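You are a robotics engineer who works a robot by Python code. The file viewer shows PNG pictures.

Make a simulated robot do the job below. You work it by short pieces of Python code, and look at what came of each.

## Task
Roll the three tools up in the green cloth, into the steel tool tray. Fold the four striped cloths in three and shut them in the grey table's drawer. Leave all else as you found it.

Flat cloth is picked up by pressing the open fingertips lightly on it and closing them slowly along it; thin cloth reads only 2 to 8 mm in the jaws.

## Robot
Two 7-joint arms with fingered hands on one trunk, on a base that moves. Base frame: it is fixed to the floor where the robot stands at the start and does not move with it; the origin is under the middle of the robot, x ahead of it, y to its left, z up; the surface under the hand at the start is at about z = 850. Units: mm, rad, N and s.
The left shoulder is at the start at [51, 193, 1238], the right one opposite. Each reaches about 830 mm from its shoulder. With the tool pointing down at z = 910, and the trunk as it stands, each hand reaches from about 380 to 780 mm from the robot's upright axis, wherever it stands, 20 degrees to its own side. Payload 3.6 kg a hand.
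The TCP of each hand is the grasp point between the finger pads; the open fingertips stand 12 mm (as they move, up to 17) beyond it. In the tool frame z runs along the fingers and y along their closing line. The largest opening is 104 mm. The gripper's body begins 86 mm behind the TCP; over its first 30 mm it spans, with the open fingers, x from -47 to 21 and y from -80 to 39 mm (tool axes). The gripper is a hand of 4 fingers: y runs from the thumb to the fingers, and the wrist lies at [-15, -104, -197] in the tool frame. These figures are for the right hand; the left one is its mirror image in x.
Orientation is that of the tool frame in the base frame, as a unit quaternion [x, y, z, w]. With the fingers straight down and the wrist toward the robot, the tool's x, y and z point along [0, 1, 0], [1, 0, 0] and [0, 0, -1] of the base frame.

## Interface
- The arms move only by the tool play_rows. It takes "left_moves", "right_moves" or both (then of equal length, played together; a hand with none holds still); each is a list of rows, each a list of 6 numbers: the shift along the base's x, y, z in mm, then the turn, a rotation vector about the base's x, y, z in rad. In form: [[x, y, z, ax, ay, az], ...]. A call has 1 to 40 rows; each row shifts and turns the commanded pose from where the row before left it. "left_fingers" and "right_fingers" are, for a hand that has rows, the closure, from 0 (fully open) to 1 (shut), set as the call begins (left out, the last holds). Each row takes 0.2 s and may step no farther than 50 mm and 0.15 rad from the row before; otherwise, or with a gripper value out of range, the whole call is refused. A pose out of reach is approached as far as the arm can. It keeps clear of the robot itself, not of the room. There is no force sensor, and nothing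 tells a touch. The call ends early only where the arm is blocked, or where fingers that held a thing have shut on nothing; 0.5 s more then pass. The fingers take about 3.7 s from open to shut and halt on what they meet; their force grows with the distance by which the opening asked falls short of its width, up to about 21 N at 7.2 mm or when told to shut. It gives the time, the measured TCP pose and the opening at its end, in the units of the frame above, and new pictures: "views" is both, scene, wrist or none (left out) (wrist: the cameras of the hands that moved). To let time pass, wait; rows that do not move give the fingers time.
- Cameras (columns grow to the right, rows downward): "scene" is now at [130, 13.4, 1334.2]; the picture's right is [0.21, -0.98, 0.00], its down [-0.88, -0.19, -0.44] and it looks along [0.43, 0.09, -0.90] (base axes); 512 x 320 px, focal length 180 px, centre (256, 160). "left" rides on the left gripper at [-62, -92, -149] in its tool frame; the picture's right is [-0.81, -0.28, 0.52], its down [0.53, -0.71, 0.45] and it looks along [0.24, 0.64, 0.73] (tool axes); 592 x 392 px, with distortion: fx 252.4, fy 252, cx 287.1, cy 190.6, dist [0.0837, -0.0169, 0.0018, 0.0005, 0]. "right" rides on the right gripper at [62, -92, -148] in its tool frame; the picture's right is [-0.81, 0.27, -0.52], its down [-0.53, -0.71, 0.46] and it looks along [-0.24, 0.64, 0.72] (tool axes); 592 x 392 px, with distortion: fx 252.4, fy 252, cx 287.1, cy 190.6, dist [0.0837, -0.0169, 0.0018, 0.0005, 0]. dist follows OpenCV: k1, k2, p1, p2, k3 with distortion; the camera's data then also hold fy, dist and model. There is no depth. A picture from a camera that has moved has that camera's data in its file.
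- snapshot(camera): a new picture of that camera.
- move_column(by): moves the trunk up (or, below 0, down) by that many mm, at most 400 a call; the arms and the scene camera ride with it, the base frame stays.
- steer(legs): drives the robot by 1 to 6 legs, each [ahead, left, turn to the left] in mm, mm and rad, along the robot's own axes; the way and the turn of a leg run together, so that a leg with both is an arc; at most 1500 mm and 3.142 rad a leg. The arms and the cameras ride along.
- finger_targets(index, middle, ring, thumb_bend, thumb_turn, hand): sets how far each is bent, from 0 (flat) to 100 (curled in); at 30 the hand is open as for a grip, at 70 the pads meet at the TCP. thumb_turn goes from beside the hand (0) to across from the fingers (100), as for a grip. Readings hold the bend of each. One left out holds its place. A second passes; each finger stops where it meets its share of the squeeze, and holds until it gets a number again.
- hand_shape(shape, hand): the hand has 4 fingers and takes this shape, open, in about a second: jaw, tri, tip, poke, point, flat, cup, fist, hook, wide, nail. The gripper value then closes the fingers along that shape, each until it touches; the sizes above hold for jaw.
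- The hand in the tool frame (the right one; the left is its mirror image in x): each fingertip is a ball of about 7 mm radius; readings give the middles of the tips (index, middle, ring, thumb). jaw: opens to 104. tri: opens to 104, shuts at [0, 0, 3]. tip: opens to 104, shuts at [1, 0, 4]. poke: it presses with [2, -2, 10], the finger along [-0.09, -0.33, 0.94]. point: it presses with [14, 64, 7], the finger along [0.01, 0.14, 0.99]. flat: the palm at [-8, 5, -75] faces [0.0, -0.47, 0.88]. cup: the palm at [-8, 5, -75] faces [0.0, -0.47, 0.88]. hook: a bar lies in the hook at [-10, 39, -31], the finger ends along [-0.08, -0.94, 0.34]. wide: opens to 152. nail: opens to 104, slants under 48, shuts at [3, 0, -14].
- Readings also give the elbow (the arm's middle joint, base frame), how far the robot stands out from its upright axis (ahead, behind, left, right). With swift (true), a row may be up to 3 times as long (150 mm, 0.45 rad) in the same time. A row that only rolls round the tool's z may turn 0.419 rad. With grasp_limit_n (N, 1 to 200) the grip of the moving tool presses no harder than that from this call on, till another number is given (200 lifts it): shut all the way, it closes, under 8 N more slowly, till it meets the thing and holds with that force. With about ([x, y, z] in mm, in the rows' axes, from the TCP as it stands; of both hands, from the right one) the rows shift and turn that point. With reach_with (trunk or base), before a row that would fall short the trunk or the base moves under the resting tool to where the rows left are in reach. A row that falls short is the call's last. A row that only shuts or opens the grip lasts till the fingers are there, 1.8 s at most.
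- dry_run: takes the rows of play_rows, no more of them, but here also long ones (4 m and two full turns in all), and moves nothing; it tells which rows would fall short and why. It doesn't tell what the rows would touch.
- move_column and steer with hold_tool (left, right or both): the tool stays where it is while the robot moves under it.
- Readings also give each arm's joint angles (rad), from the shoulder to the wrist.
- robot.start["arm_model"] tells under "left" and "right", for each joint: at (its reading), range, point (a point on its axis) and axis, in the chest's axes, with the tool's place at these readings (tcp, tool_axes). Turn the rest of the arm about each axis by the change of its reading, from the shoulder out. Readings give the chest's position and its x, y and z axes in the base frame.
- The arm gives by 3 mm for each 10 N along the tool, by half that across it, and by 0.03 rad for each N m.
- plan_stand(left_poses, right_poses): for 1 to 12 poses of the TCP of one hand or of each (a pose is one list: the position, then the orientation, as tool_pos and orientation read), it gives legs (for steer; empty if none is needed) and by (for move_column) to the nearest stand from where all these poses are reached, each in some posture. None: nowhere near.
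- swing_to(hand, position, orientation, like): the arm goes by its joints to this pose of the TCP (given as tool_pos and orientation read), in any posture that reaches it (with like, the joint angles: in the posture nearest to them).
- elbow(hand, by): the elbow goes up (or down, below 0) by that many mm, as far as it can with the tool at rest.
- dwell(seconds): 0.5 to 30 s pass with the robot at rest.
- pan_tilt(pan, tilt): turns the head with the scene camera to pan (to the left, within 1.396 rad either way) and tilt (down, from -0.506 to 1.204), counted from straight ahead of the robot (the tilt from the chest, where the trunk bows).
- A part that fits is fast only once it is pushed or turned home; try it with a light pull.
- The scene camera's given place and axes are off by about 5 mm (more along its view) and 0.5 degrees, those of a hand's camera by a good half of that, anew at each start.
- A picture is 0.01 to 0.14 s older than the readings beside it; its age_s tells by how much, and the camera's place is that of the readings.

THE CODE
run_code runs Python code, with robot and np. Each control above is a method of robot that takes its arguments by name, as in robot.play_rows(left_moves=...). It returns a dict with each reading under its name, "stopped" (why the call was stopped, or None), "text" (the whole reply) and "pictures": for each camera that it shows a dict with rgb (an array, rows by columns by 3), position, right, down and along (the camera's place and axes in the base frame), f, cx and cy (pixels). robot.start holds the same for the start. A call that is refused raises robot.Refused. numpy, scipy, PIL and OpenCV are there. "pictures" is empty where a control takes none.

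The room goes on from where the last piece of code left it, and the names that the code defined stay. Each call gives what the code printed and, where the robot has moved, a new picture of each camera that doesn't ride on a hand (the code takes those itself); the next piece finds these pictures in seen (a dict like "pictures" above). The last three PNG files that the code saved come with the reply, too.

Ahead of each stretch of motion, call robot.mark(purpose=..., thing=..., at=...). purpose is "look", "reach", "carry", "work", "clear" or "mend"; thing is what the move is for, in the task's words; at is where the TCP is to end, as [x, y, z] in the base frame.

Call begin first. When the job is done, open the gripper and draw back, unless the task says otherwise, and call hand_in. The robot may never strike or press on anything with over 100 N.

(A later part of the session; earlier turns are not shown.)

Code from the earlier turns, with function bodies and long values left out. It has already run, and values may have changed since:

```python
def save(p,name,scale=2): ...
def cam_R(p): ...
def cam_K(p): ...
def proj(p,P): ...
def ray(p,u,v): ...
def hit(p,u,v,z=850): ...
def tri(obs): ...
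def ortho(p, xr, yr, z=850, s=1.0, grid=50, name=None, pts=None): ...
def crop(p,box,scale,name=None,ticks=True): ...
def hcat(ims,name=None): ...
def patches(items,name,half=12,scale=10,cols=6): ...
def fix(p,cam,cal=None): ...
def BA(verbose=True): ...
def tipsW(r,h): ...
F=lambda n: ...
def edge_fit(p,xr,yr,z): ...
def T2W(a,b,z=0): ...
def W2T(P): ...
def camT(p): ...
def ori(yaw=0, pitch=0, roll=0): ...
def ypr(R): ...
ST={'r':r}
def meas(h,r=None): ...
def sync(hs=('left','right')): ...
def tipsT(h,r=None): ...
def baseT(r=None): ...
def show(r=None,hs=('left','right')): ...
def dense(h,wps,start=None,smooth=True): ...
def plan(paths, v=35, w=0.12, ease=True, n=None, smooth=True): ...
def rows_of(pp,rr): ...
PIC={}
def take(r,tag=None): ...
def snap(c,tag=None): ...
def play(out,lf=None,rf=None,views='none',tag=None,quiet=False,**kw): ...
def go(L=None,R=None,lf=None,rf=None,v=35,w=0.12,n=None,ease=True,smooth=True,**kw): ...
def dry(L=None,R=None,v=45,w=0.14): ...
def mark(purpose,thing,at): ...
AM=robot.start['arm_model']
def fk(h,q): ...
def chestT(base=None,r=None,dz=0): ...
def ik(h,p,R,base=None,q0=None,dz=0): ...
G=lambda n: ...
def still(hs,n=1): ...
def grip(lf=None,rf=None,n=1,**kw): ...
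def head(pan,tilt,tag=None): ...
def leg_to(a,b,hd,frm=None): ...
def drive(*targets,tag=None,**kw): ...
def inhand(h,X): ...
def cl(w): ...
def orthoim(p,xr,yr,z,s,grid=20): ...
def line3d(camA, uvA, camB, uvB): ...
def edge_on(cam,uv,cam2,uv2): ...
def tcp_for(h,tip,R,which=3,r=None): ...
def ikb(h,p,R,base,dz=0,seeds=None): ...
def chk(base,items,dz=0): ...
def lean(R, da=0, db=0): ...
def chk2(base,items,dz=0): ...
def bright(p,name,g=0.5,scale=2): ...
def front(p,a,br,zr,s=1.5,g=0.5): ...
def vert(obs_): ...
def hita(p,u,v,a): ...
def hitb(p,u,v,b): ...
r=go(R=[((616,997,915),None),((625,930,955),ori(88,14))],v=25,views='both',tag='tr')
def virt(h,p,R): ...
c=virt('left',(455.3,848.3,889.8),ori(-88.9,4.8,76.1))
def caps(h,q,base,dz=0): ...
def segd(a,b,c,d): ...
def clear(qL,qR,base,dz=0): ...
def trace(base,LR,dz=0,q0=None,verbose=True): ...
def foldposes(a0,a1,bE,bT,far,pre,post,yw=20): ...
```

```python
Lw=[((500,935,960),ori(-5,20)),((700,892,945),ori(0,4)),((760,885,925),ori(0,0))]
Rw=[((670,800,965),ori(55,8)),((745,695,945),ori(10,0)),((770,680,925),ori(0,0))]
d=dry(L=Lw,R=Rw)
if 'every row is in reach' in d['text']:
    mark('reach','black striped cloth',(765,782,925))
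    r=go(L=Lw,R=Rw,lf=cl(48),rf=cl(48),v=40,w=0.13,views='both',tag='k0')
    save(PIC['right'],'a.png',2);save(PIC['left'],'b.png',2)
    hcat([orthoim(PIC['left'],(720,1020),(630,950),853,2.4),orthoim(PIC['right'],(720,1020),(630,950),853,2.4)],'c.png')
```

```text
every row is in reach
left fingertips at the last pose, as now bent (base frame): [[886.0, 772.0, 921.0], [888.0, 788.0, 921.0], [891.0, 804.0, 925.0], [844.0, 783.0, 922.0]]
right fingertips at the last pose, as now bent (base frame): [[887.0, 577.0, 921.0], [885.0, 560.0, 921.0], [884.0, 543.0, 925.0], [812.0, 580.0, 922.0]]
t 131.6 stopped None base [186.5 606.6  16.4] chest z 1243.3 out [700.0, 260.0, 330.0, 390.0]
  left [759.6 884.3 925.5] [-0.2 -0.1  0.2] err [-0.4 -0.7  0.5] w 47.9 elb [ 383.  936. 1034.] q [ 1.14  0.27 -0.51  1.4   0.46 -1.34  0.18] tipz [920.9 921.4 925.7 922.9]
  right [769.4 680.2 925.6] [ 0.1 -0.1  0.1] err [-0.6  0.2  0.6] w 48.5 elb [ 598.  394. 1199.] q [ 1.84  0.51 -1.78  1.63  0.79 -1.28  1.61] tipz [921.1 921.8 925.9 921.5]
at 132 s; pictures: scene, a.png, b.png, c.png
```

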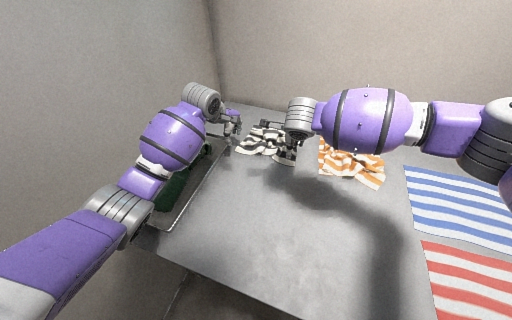

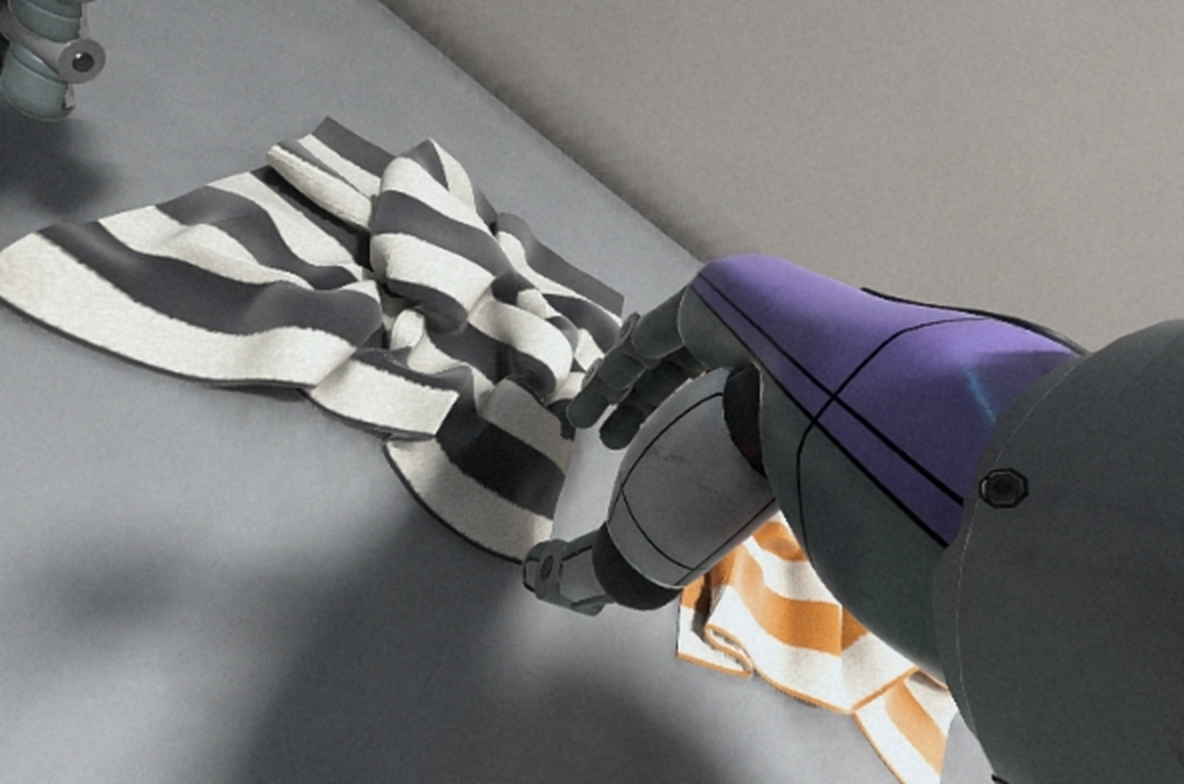

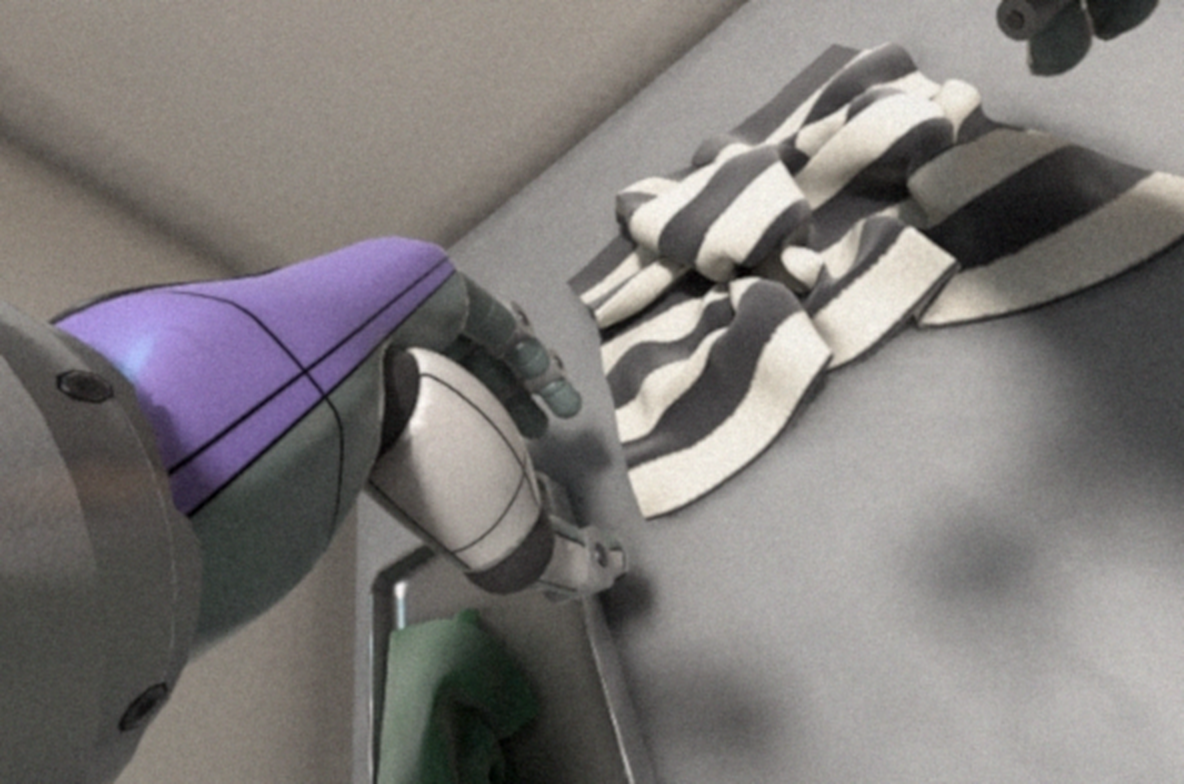

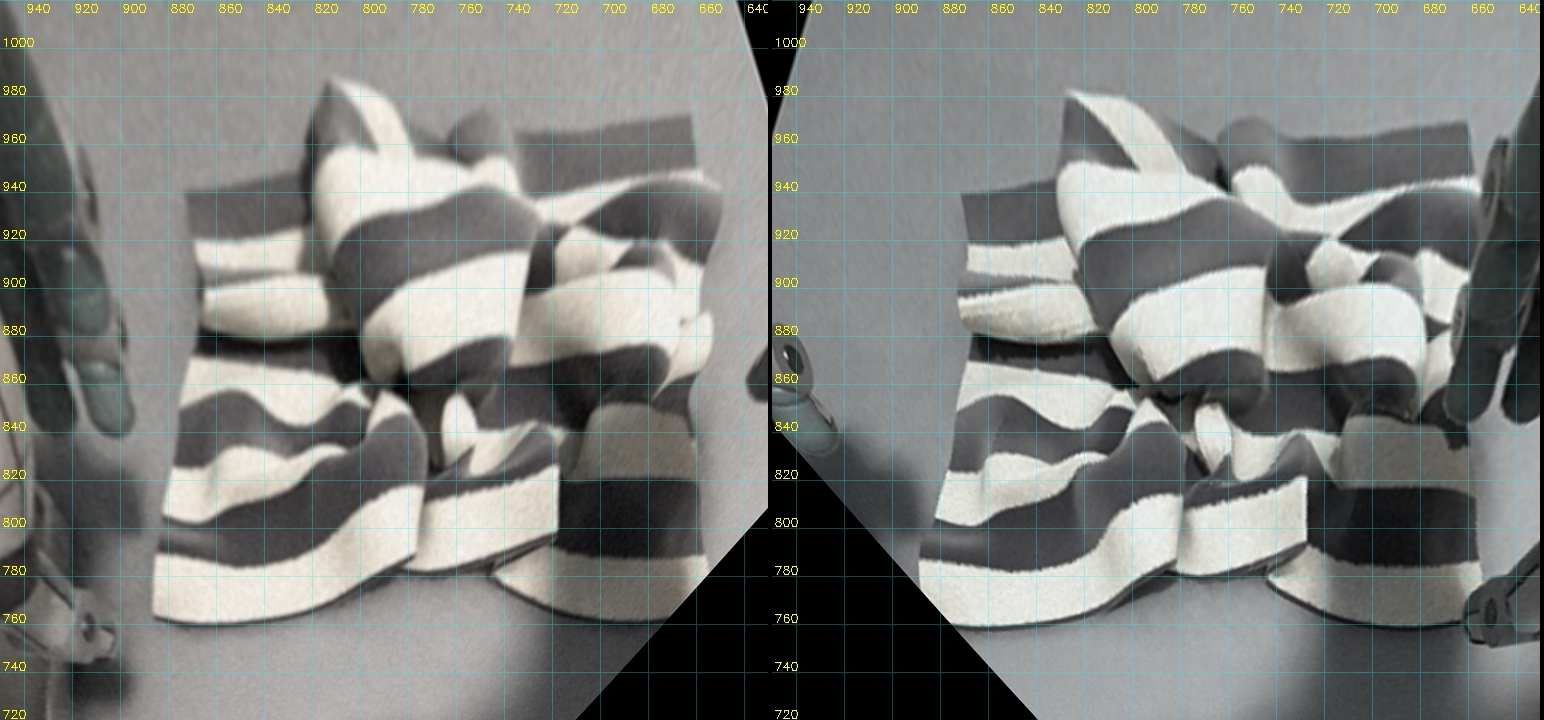

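```python
mark('reach','black striped cloth',(797,770,861))
r=go(L=[((792,868,890),ori(0,1)),((797,866,861),ori(0,1))],R=[((795,675,890),ori(0,1)),((797,674,861),ori(0,1))],v=16,quiet=True);show();print(tipsT('left'),tipsT('right'))
mark('work','black striped cloth',(797,770,861))
r=grip(lf=1,rf=1,n=8,views='wrist')
print(r['left_fingertips'],r['right_fingertips'])
save(PIC['right'],'a.png',2);save(PIC['left'],'b.png',2)
```

```text
t 133.4 stopped None base [186.5 606.6  16.4] chest z 1244.4 out [730.0, 260.0, 300.0, 380.0]
  left [796.2 865.3 863.1] [-0.   1.1 -0. ] err [-0.8 -0.7  2.1] w 48.2 elb [ 401.  904. 1036.] q [ 1.16  0.15 -0.56  1.09  0.4  -1.08  0.14] tipz [859.2 859.6 863.8 859.8]
  right [796.9 674.1 863. ] [ 0.3  1.  -0.1] err [-0.1  0.1  2. ] w 48.5 elb [ 593.  409. 1167.] q [ 1.72  0.46 -1.83  1.43  0.7  -1.12  1.6 ] tipz [859.  859.9 864.  858.3]
[[827.729 859.182 859.183]
 [827.935 875.882 859.583]
 [827.971 892.583 863.78 ]
 [764.511 865.634 859.816]] [[828.511 679.681 859.032]
 [828.279 662.681 859.857]
 [829.487 646.594 864.006]
 [764.542 673.671 858.347]]
t 137.3 stopped None base [186.5 606.6  16.4] chest z 1244.2 out [710.0, 260.0, 300.0, 380.0]
  left [796.5 865.6 863.8] [-0.   1.1 -0.1] err [-0.5 -0.4  2.8] w 0.0 elb [ 401.  904. 1036.] q [ 1.16  0.15 -0.56  1.09  0.4  -1.08  0.14] tipz [860.  860.  864.1 859.1]
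  right [796.2 674.5 863.1] [0.3 1.  0.1] err [-0.8  0.5  2.1] w 0.0 elb [ 593.  408. 1167.] q [ 1.72  0.46 -1.83  1.43  0.7  -1.12  1.61] tipz [859.7 858.9 862.9 860.7]
[[-6.9, 1.7, 3.8], [10.0, 4.0, 3.9], [27.4, 0.0, -0.3], [0.5, -10.9, 4.5]] [[5.9, 2.6, 3.5], [-13.4, 1.4, 4.2], [-27.6, 0.0, 0.2], [0.4, -9.2, 2.2]]
at 137 s; pictures: scene, a.png, b.png
```

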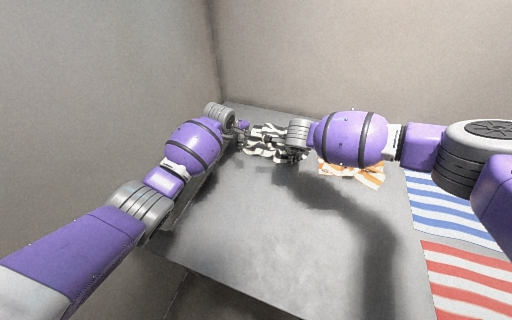

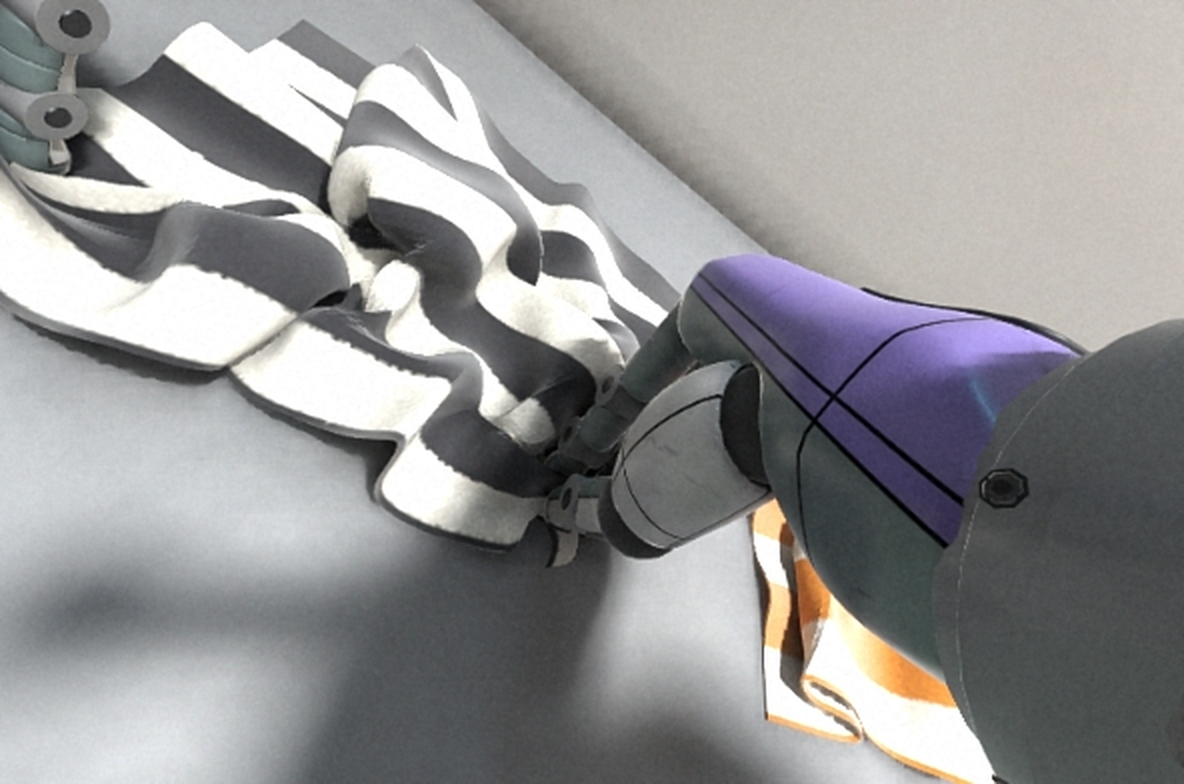

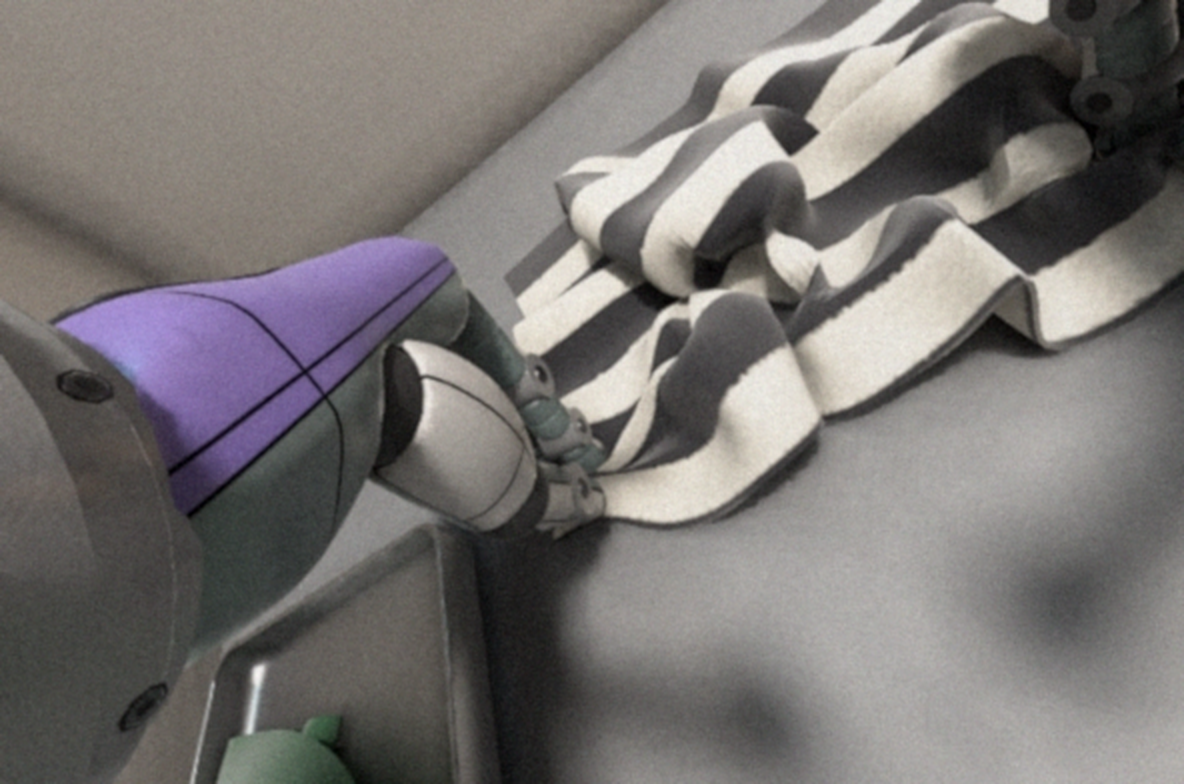

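```python
Lw=[((780,868,910),ori(0,2)),((725,876,1010),ori(0,10)),((680,882,1110),ori(0,20))]
Rw=[((780,668,910),ori(0,2)),((725,605,1010),ori(0,10)),((680,552,1110),ori(0,20))]
d=dry(L=Lw,R=Rw)
if 'every row is in reach' in d['text']:
    mark('work','black striped cloth',(680,717,1110))
    r=go(L=Lw,R=Rw,v=28,views='both')
    print(r['left_fingertips'],r['right_fingertips'])
    save(PIC['right'],'a.png',2);save(PIC['left'],'b.png',2);save(PIC['scene'],'c.png',3)
```

```text
every row is in reach
left fingertips at the last pose, as now bent (base frame): [[789.0, 780.0, 1107.0], [793.0, 797.0, 1108.0], [790.0, 814.0, 1110.0], [777.0, 789.0, 1103.0]]
right fingertips at the last pose, as now bent (base frame): [[748.0, 465.0, 1107.0], [745.0, 447.0, 1107.0], [740.0, 432.0, 1110.0], [736.0, 461.0, 1104.0]]
t 140.4 stopped None base [186.5 606.6  16.4] chest z 1244.7 out [590.0, 260.0, 400.0, 510.0]
  left [ 678.7  881.7 1110.2] [-0.2 20.  -0.1] err [-1.3 -0.3  0.2] w 0.0 elb [ 343.  995. 1047.] q [ 1.1   0.48 -0.37  2.12  0.55 -1.56  0.4 ] tipz [1107.2 1108.  1110.5 1102.2]
  right [ 679.3  551.6 1109.8] [-0.2 20.2 -0.1] err [-0.7 -0.4 -0.2] w 0.0 elb [ 538.  250. 1274.] q [ 2.16  1.01 -1.71  2.49  0.69 -1.69  1.73] tipz [1107.4 1105.6 1109.6 1104.6]
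[[-6.9, 1.7, 3.8], [10.2, 3.6, 3.6], [27.4, 0.0, -0.3], [0.5, -10.9, 4.5]] [[5.9, 2.6, 3.5], [-13.6, 0.0, 4.5], [-27.6, 0.0, 0.2], [0.4, -9.2, 2.2]]
at 141 s; pictures: scene, a.png, b.png, c.png
```

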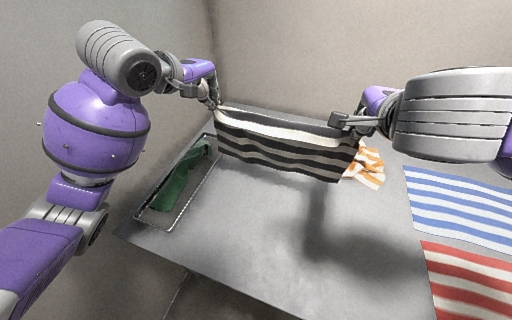

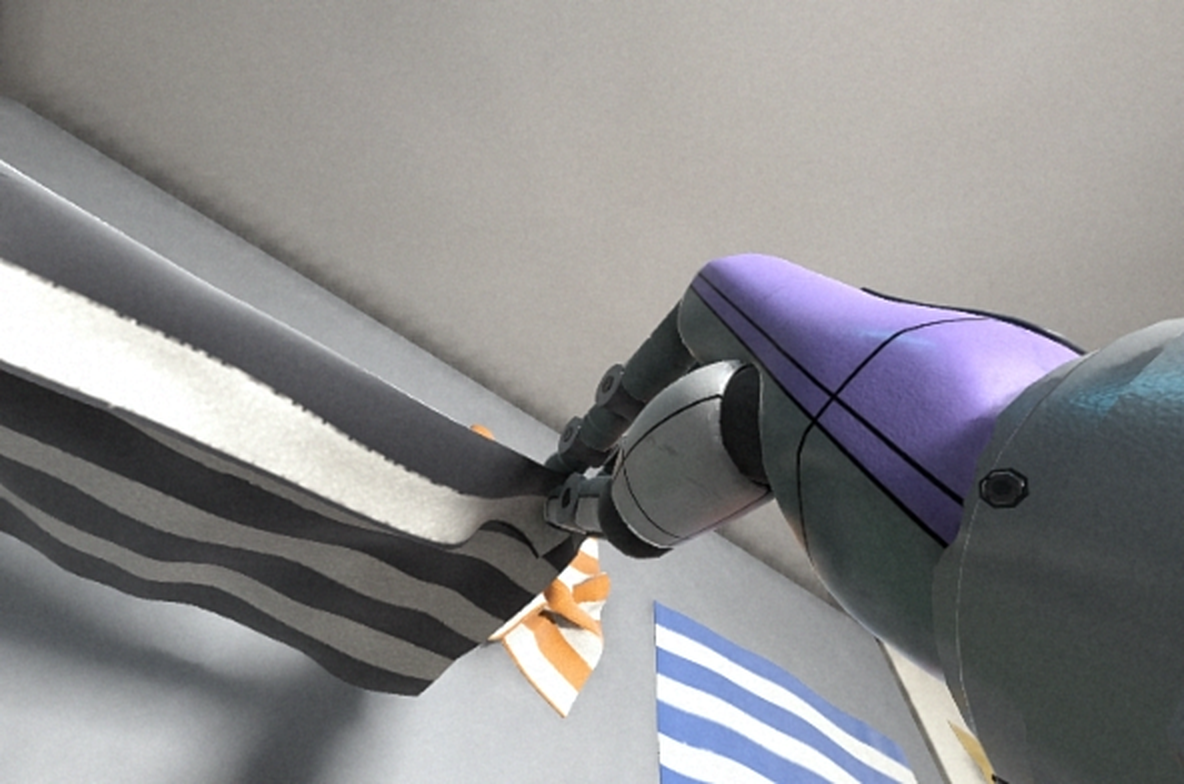

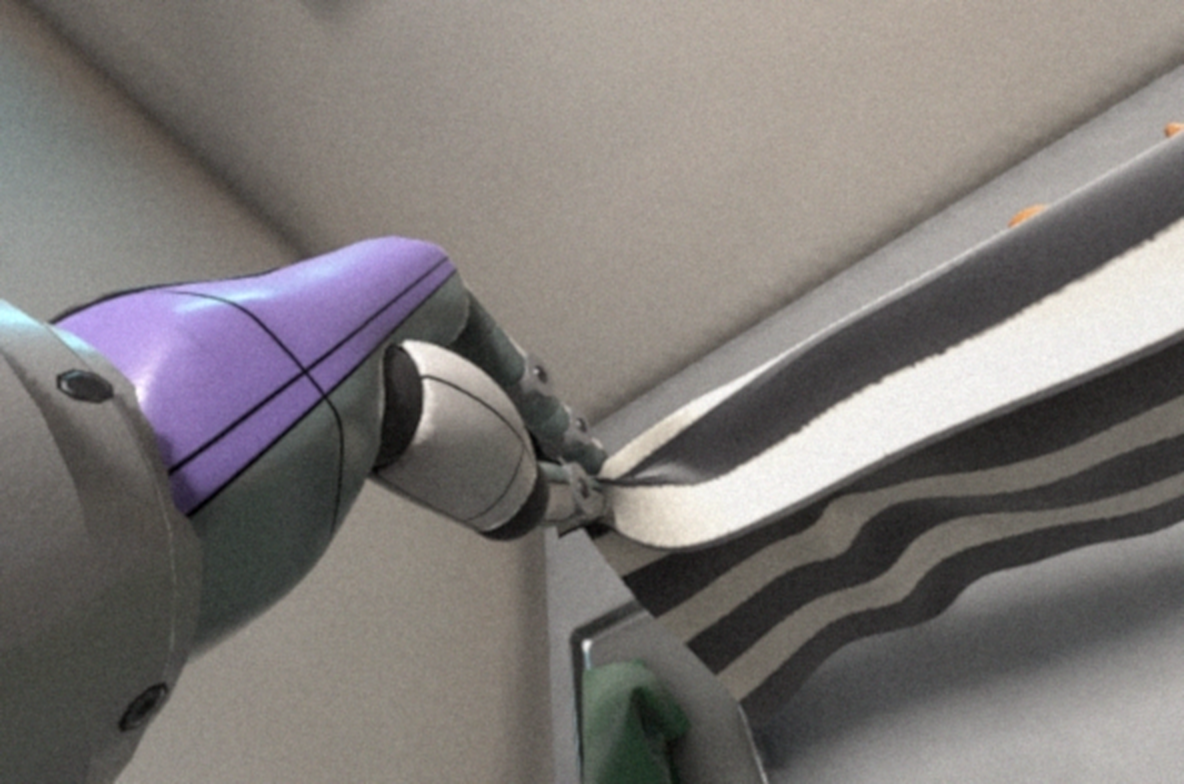

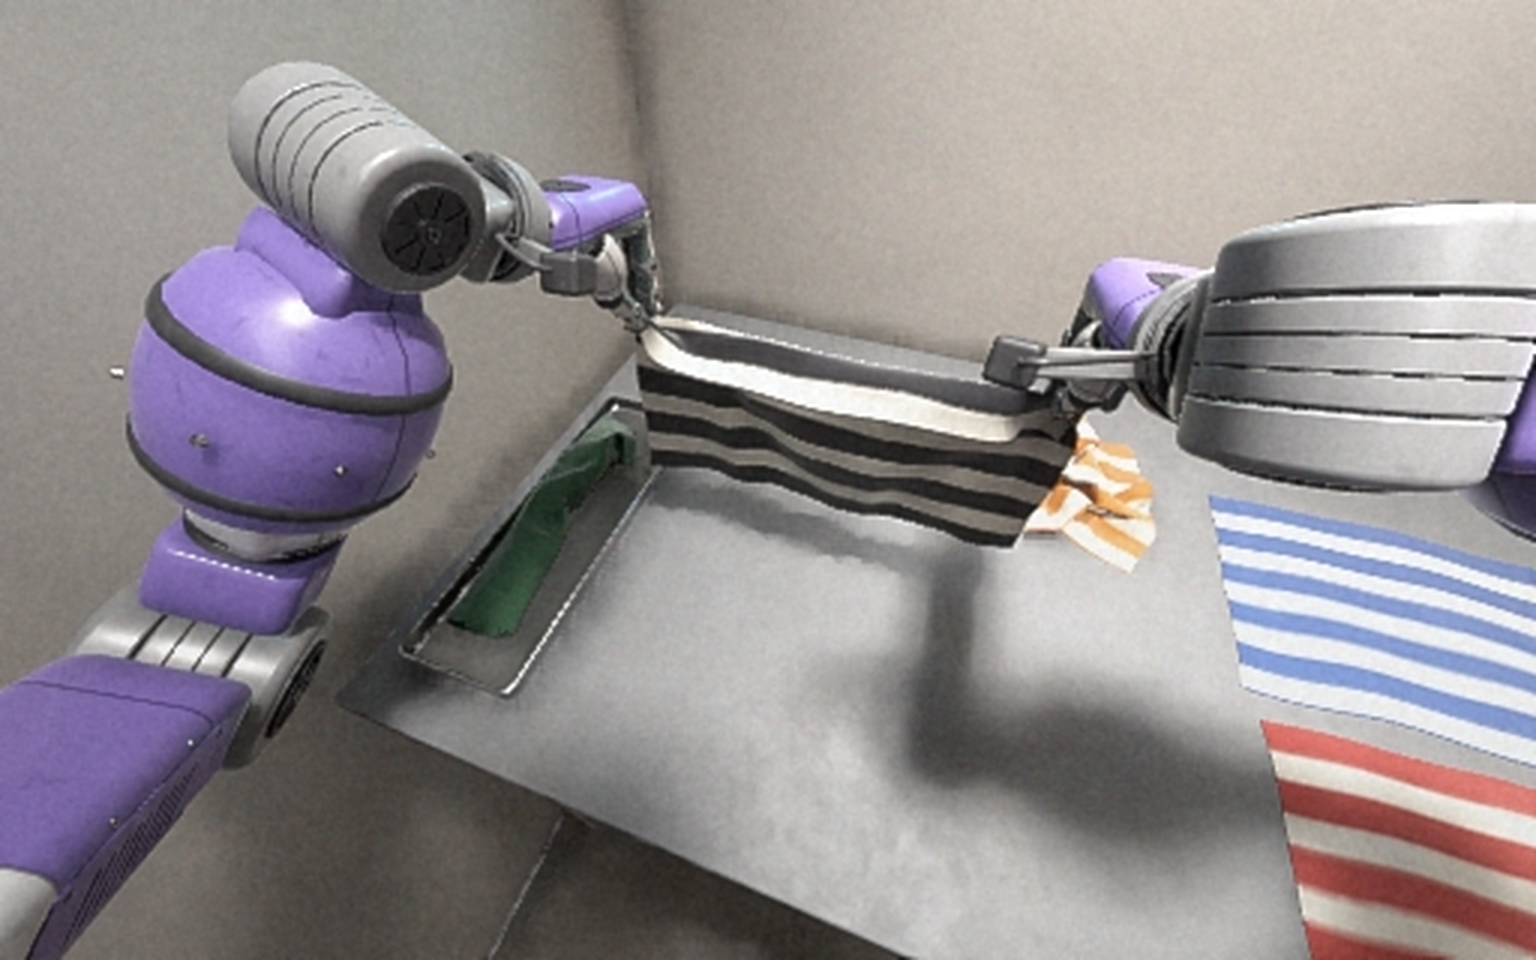

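```python
mark('work','black striped cloth',(680,717,1110))
r=drive((10,610,8),hold_tool='both')
Lw=[((668,884,1068),ori(0,18)),((560,885,975),ori(0,8)),((462,885,902),ori(0,0))]
Rw=[((668,548,1068),ori(0,18)),((560,546,975),ori(0,8)),((462,546,902),ori(0,0))]
L2=[((458,885,875),ori(0,0)),((436,885,866),ori(0,1))];R2=[((458,546,875),ori(0,0)),((436,546,866),ori(0,1))]
d=dry(L=Lw+L2,R=Rw+R2)
if 'every row is in reach' in d['text']:
    mark('work','black striped cloth',(436,715,866))
    r=go(L=Lw,R=Rw,v=22,views='both')
    save(PIC['right'],'a.png',2);save(PIC['left'],'b.png',2);save(PIC['scene'],'c.png',3)
```

```text
t 145.3 stopped None base [ 10.4 611.8   7.5] chest z 1244.2 out [740.0, 260.0, 370.0, 440.0]
  left [ 681.6  880.5 1109.5] [-0.3 20.   0.1] err [0. 0. 0.] w 0.0 elb [ 280.  947. 1098.] q [ 1.36  0.37 -0.41  1.45  0.47 -1.27  0.23] tipz [1106.5 1107.4 1109.8 1101.5]
  right [ 680.9  550.7 1110.3] [-0.  20.2 -0.3] err [0. 0. 0.] w 0.0 elb [ 365.  288. 1273.] q [ 2.1   0.69 -1.71  1.69  0.71 -1.18  1.37] tipz [1107.9 1106.1 1110.2 1105.1]
every row is in reach
left fingertips at the last pose, as now bent (base frame): [[546.0, 815.0, 862.0], [549.0, 832.0, 862.0], [548.0, 849.0, 866.0], [534.0, 823.0, 862.0]]
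right fingertips at the last pose, as now bent (base frame): [[505.0, 492.0, 862.0], [500.0, 473.0, 862.0], [498.0, 458.0, 866.0], [492.0, 487.0, 863.0]]
t 149.5 stopped None base [ 10.3 611.8   7.5] chest z 1243.4 out [530.0, 260.0, 450.0, 470.0]
  left [460.6 884.6 902.5] [ 0.  -0.2 -0. ] err [-1.4 -0.4  0.5] w 0.0 elb [ 105. 1000.  997.] q [ 0.64  0.64 -0.32  2.06  0.5  -1.42  0.42] tipz [898.7 898.3 902.8 898. ]
  right [460.6 546.3 901.7] [-0.2  0.2  0. ] err [-1.4  0.3 -0.3] w 0.0 elb [ 343.  255. 1182.] q [ 1.75  0.8  -1.87  2.22  0.53 -1.4   1.77] tipz [898.2 897.2 901.5 898.6]
at 150 s; pictures: scene, a.png, b.png, c.png
```

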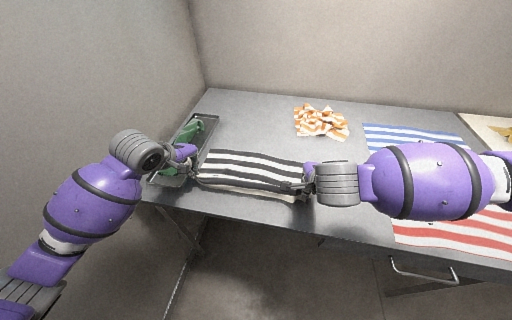

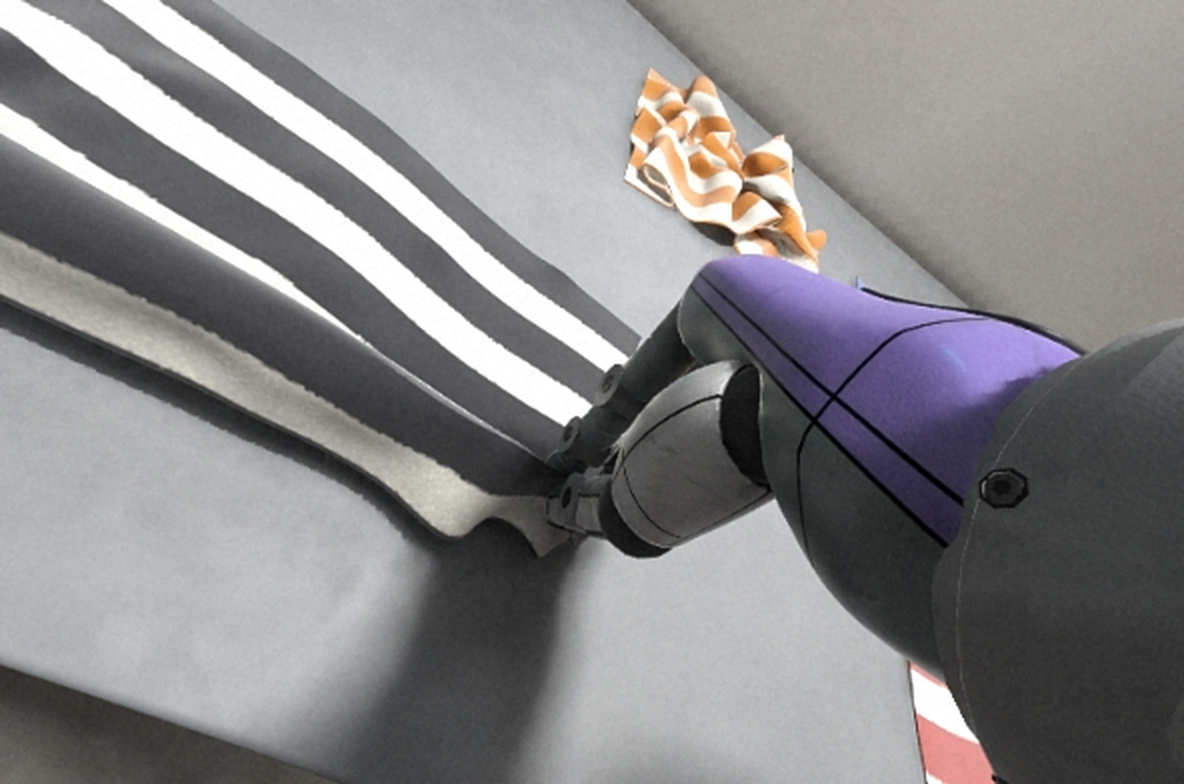

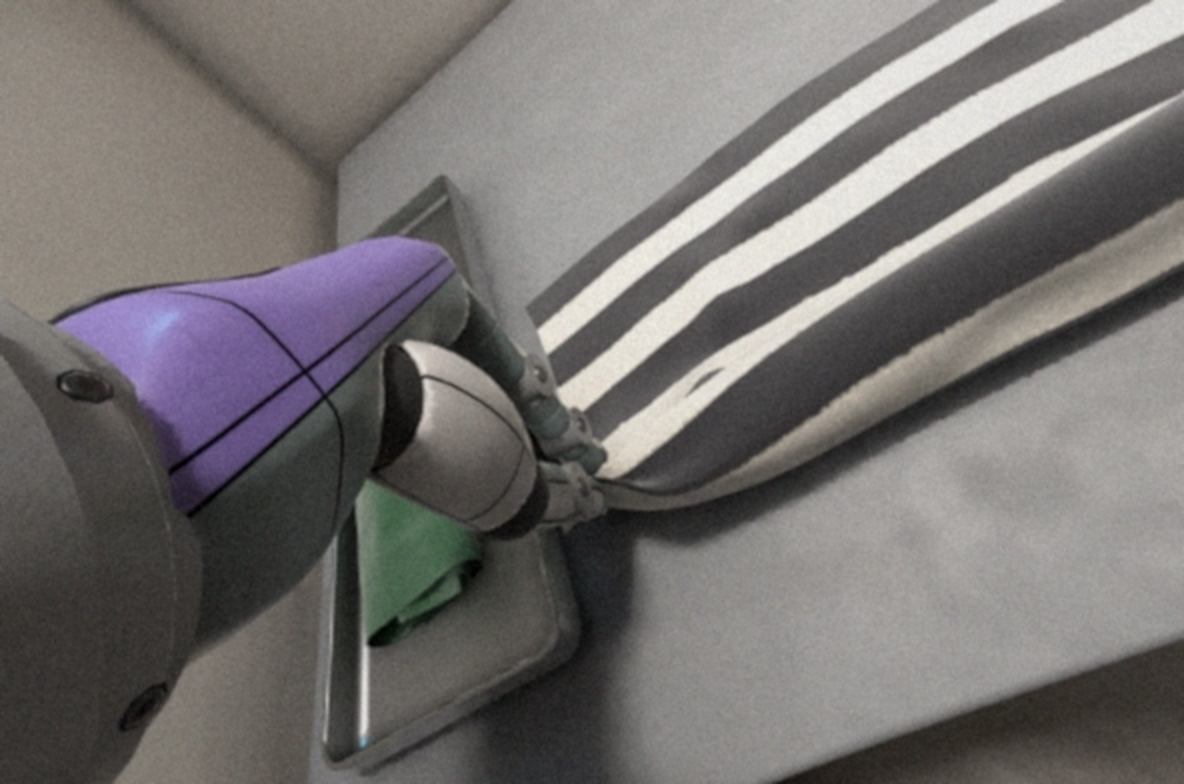

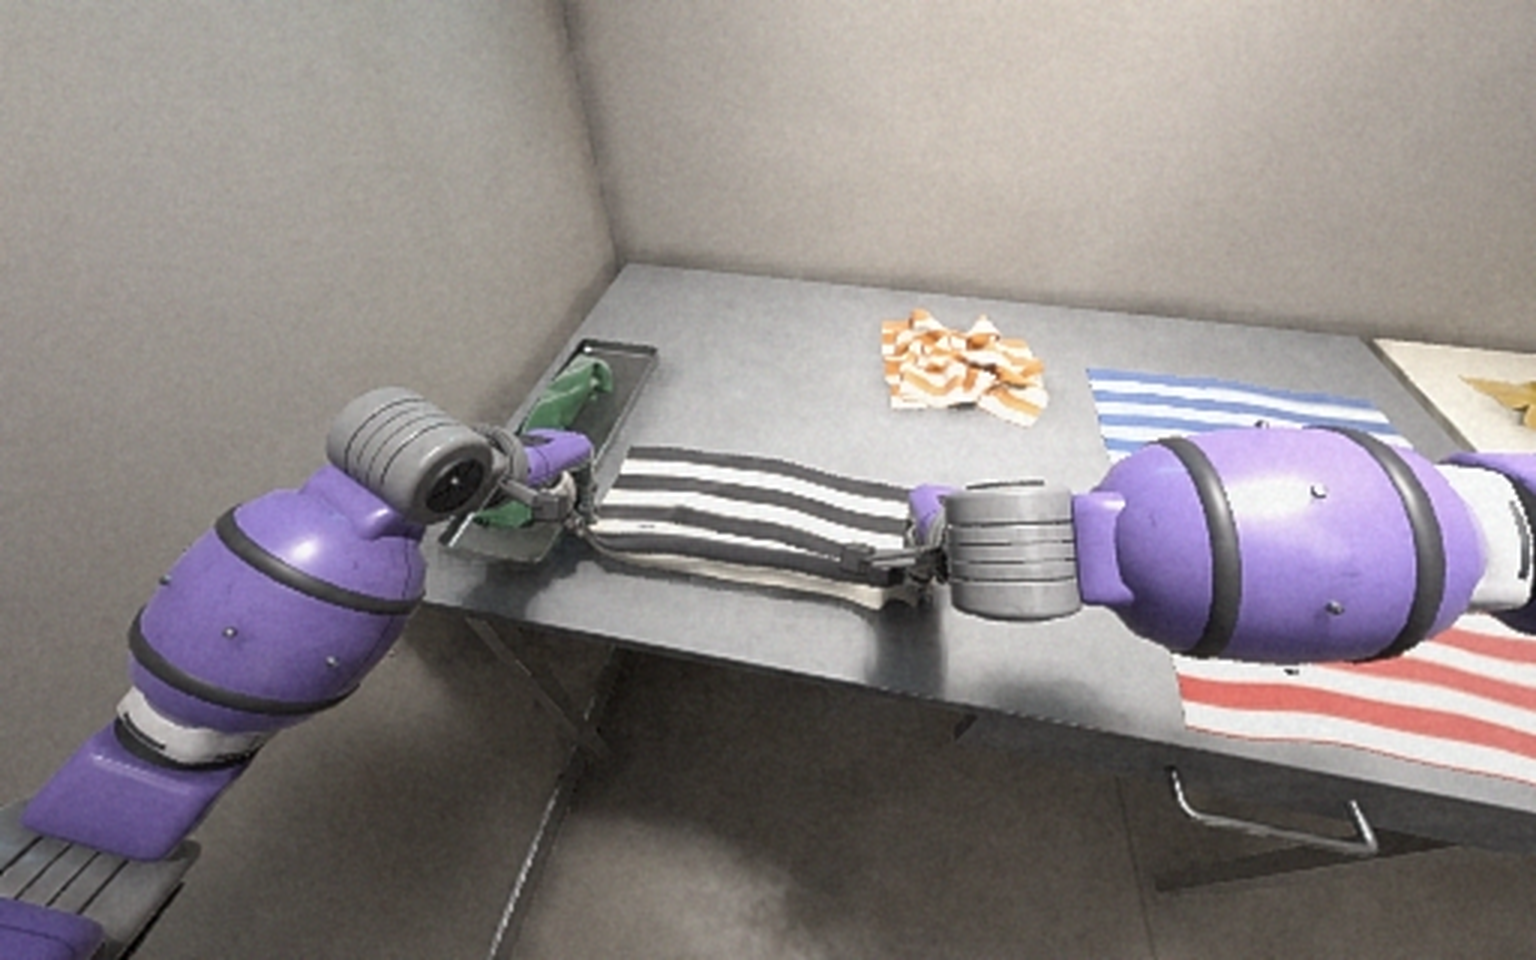

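```python
print(hit(PIC['scene'],210,149,851),hit(PIC['scene'],300,162,851))
r=go(L=[((462,885,892),ori(0,-14)),((468,885,874),ori(0,-14)),((466,885,862),ori(0,2))],R=[((462,546,892),ori(0,-14)),((468,546,874),ori(0,-14)),((466,546,862),ori(0,2))],v=10,w=0.1,views='both')
save(PIC['right'],'a.png',2);save(PIC['left'],'b.png',2)
```

```text
[614.358 897.755 851.   ] [614.297 550.687 851.   ]
t 152.1 stopped None base [ 10.3 611.8   7.5] chest z 1243.8 out [530.0, 260.0, 440.0, 460.0]
  left [465.5 884.7 865.7] [-0.   2.4 -0.1] err [-0.5 -0.3  3.7] w 0.0 elb [ 88. 993. 989.] q [ 0.57  0.63 -0.34  1.99  0.43 -1.25  0.4 ] tipz [862.  861.7 866.  861.7]
  right [465.4 546.4 864.5] [0.1 2.1 0.3] err [-0.6  0.4  2.5] w 0.0 elb [ 342.  261. 1162.] q [ 1.67  0.78 -1.92  2.15  0.39 -1.35  1.82] tipz [861.1 859.9 864.2 861.1]
at 153 s; pictures: scene, a.png, b.png
```

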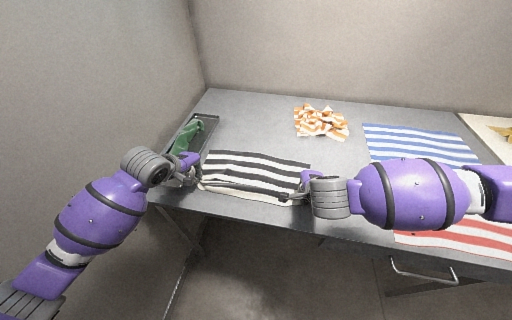

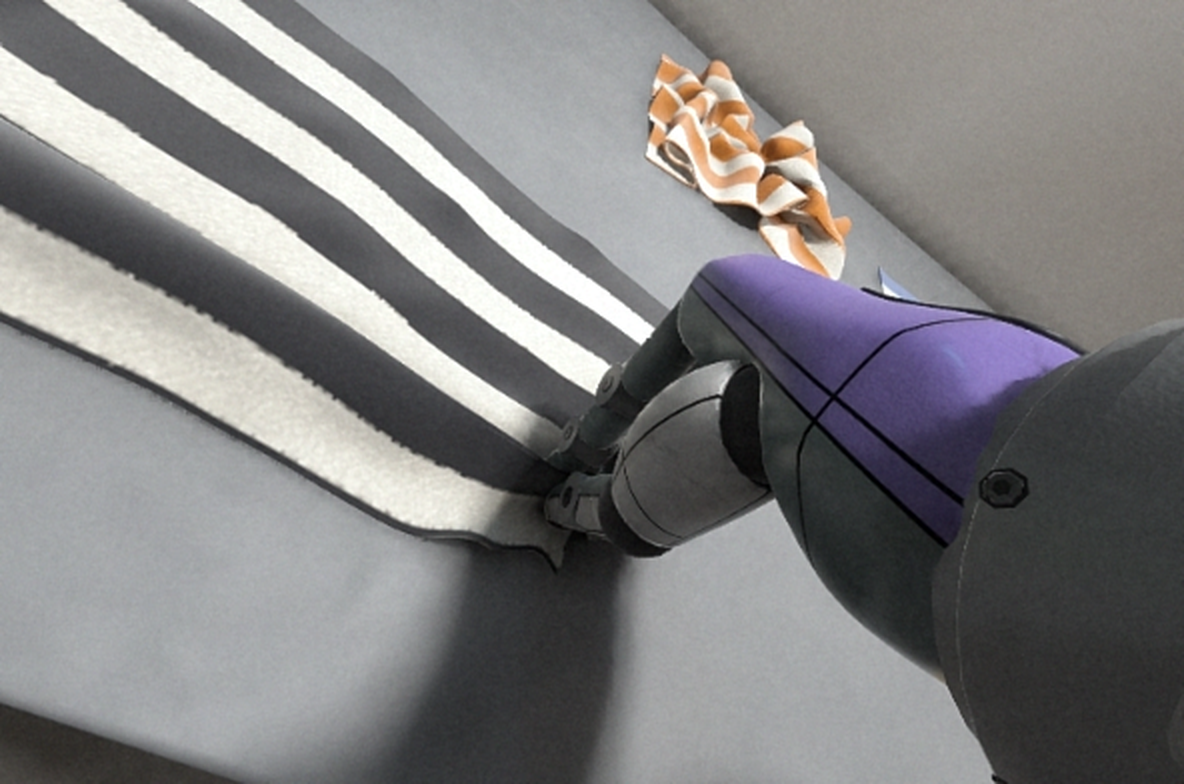

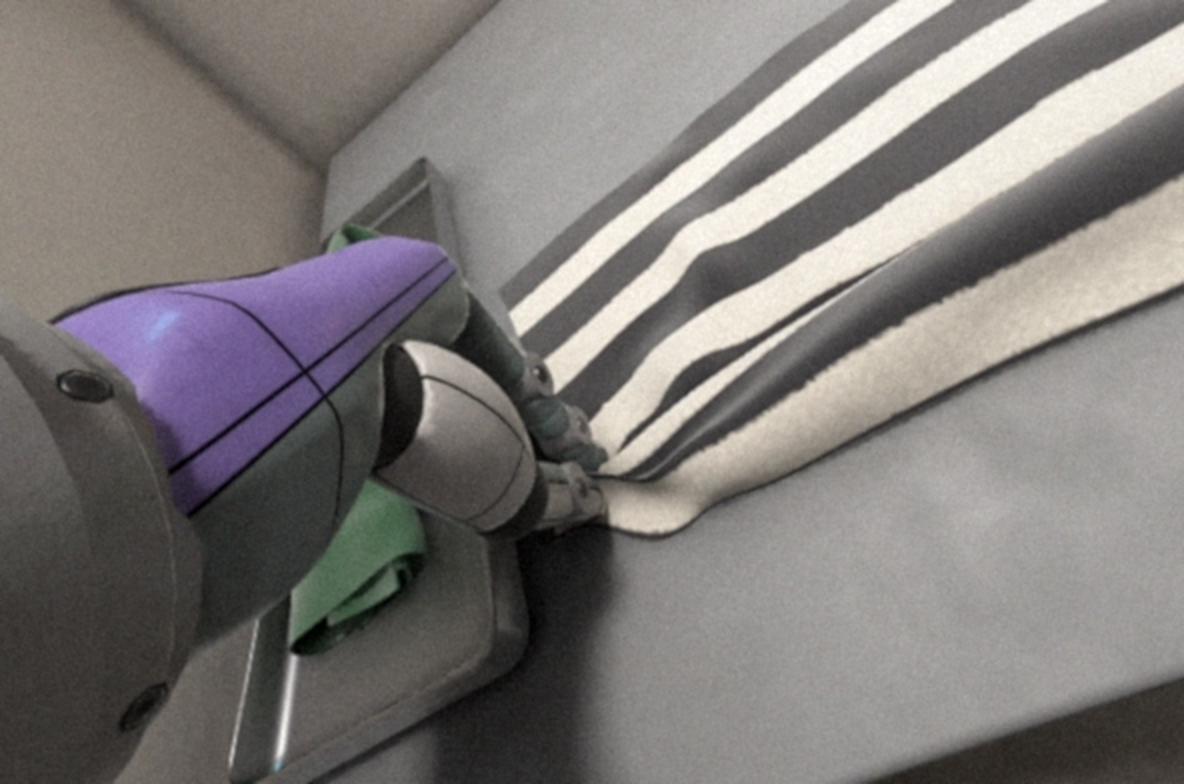

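```python
def at_thumb(p,R,w): return (np.array(p,float)-R.apply([0,-(w/2+7.3),2.7]),R)
mark('work','black striped cloth',(410,715,866))
r=go(L=[at_thumb((448,885,859.3),ori(0,7),14),at_thumb((432,886,858.5),ori(0,12),30),at_thumb((385,889,858.3),ori(0,12),30)],
     R=[at_thumb((448,546,859.0),ori(0,7),14),at_thumb((432,545,858.5),ori(0,12),30),at_thumb((385,542,858.3),ori(0,12),30)],lf=cl(30),rf=cl(30),v=7,w=0.04,ease=False,views='both')
save(PIC['right'],'a.png',2);save(PIC['left'],'b.png',2)
ortho(PIC['scene'],(340,700),(480,950),851,2.5,grid=20,name='c.png')
```

```text
t 155.7 stopped None base [ 10.3 611.8   7.5] chest z 1243.4 out [480.0, 260.0, 470.0, 460.0]
  left [405.7 888.4 867.9] [-0.4 12.3 -0.1] err [-0.5 -0.6  2.3] w 31.0 elb [  -5. 1009.  998.] q [ 0.2   0.73 -0.2   2.24  0.29 -1.01  0.5 ] tipz [868.7 869.  873.7 860.2]
  right [405.8 542.6 867.7] [ 0.1 11.8  0.4] err [-0.5  0.6  2.1] w 33.0 elb [ 331.  261. 1133.] q [ 1.56  0.77 -2.03  2.37  0.03 -1.63  1.99] tipz [868.4 869.9 872.7 859.7]
at 156 s; pictures: scene, a.png, b.png, c.png
```

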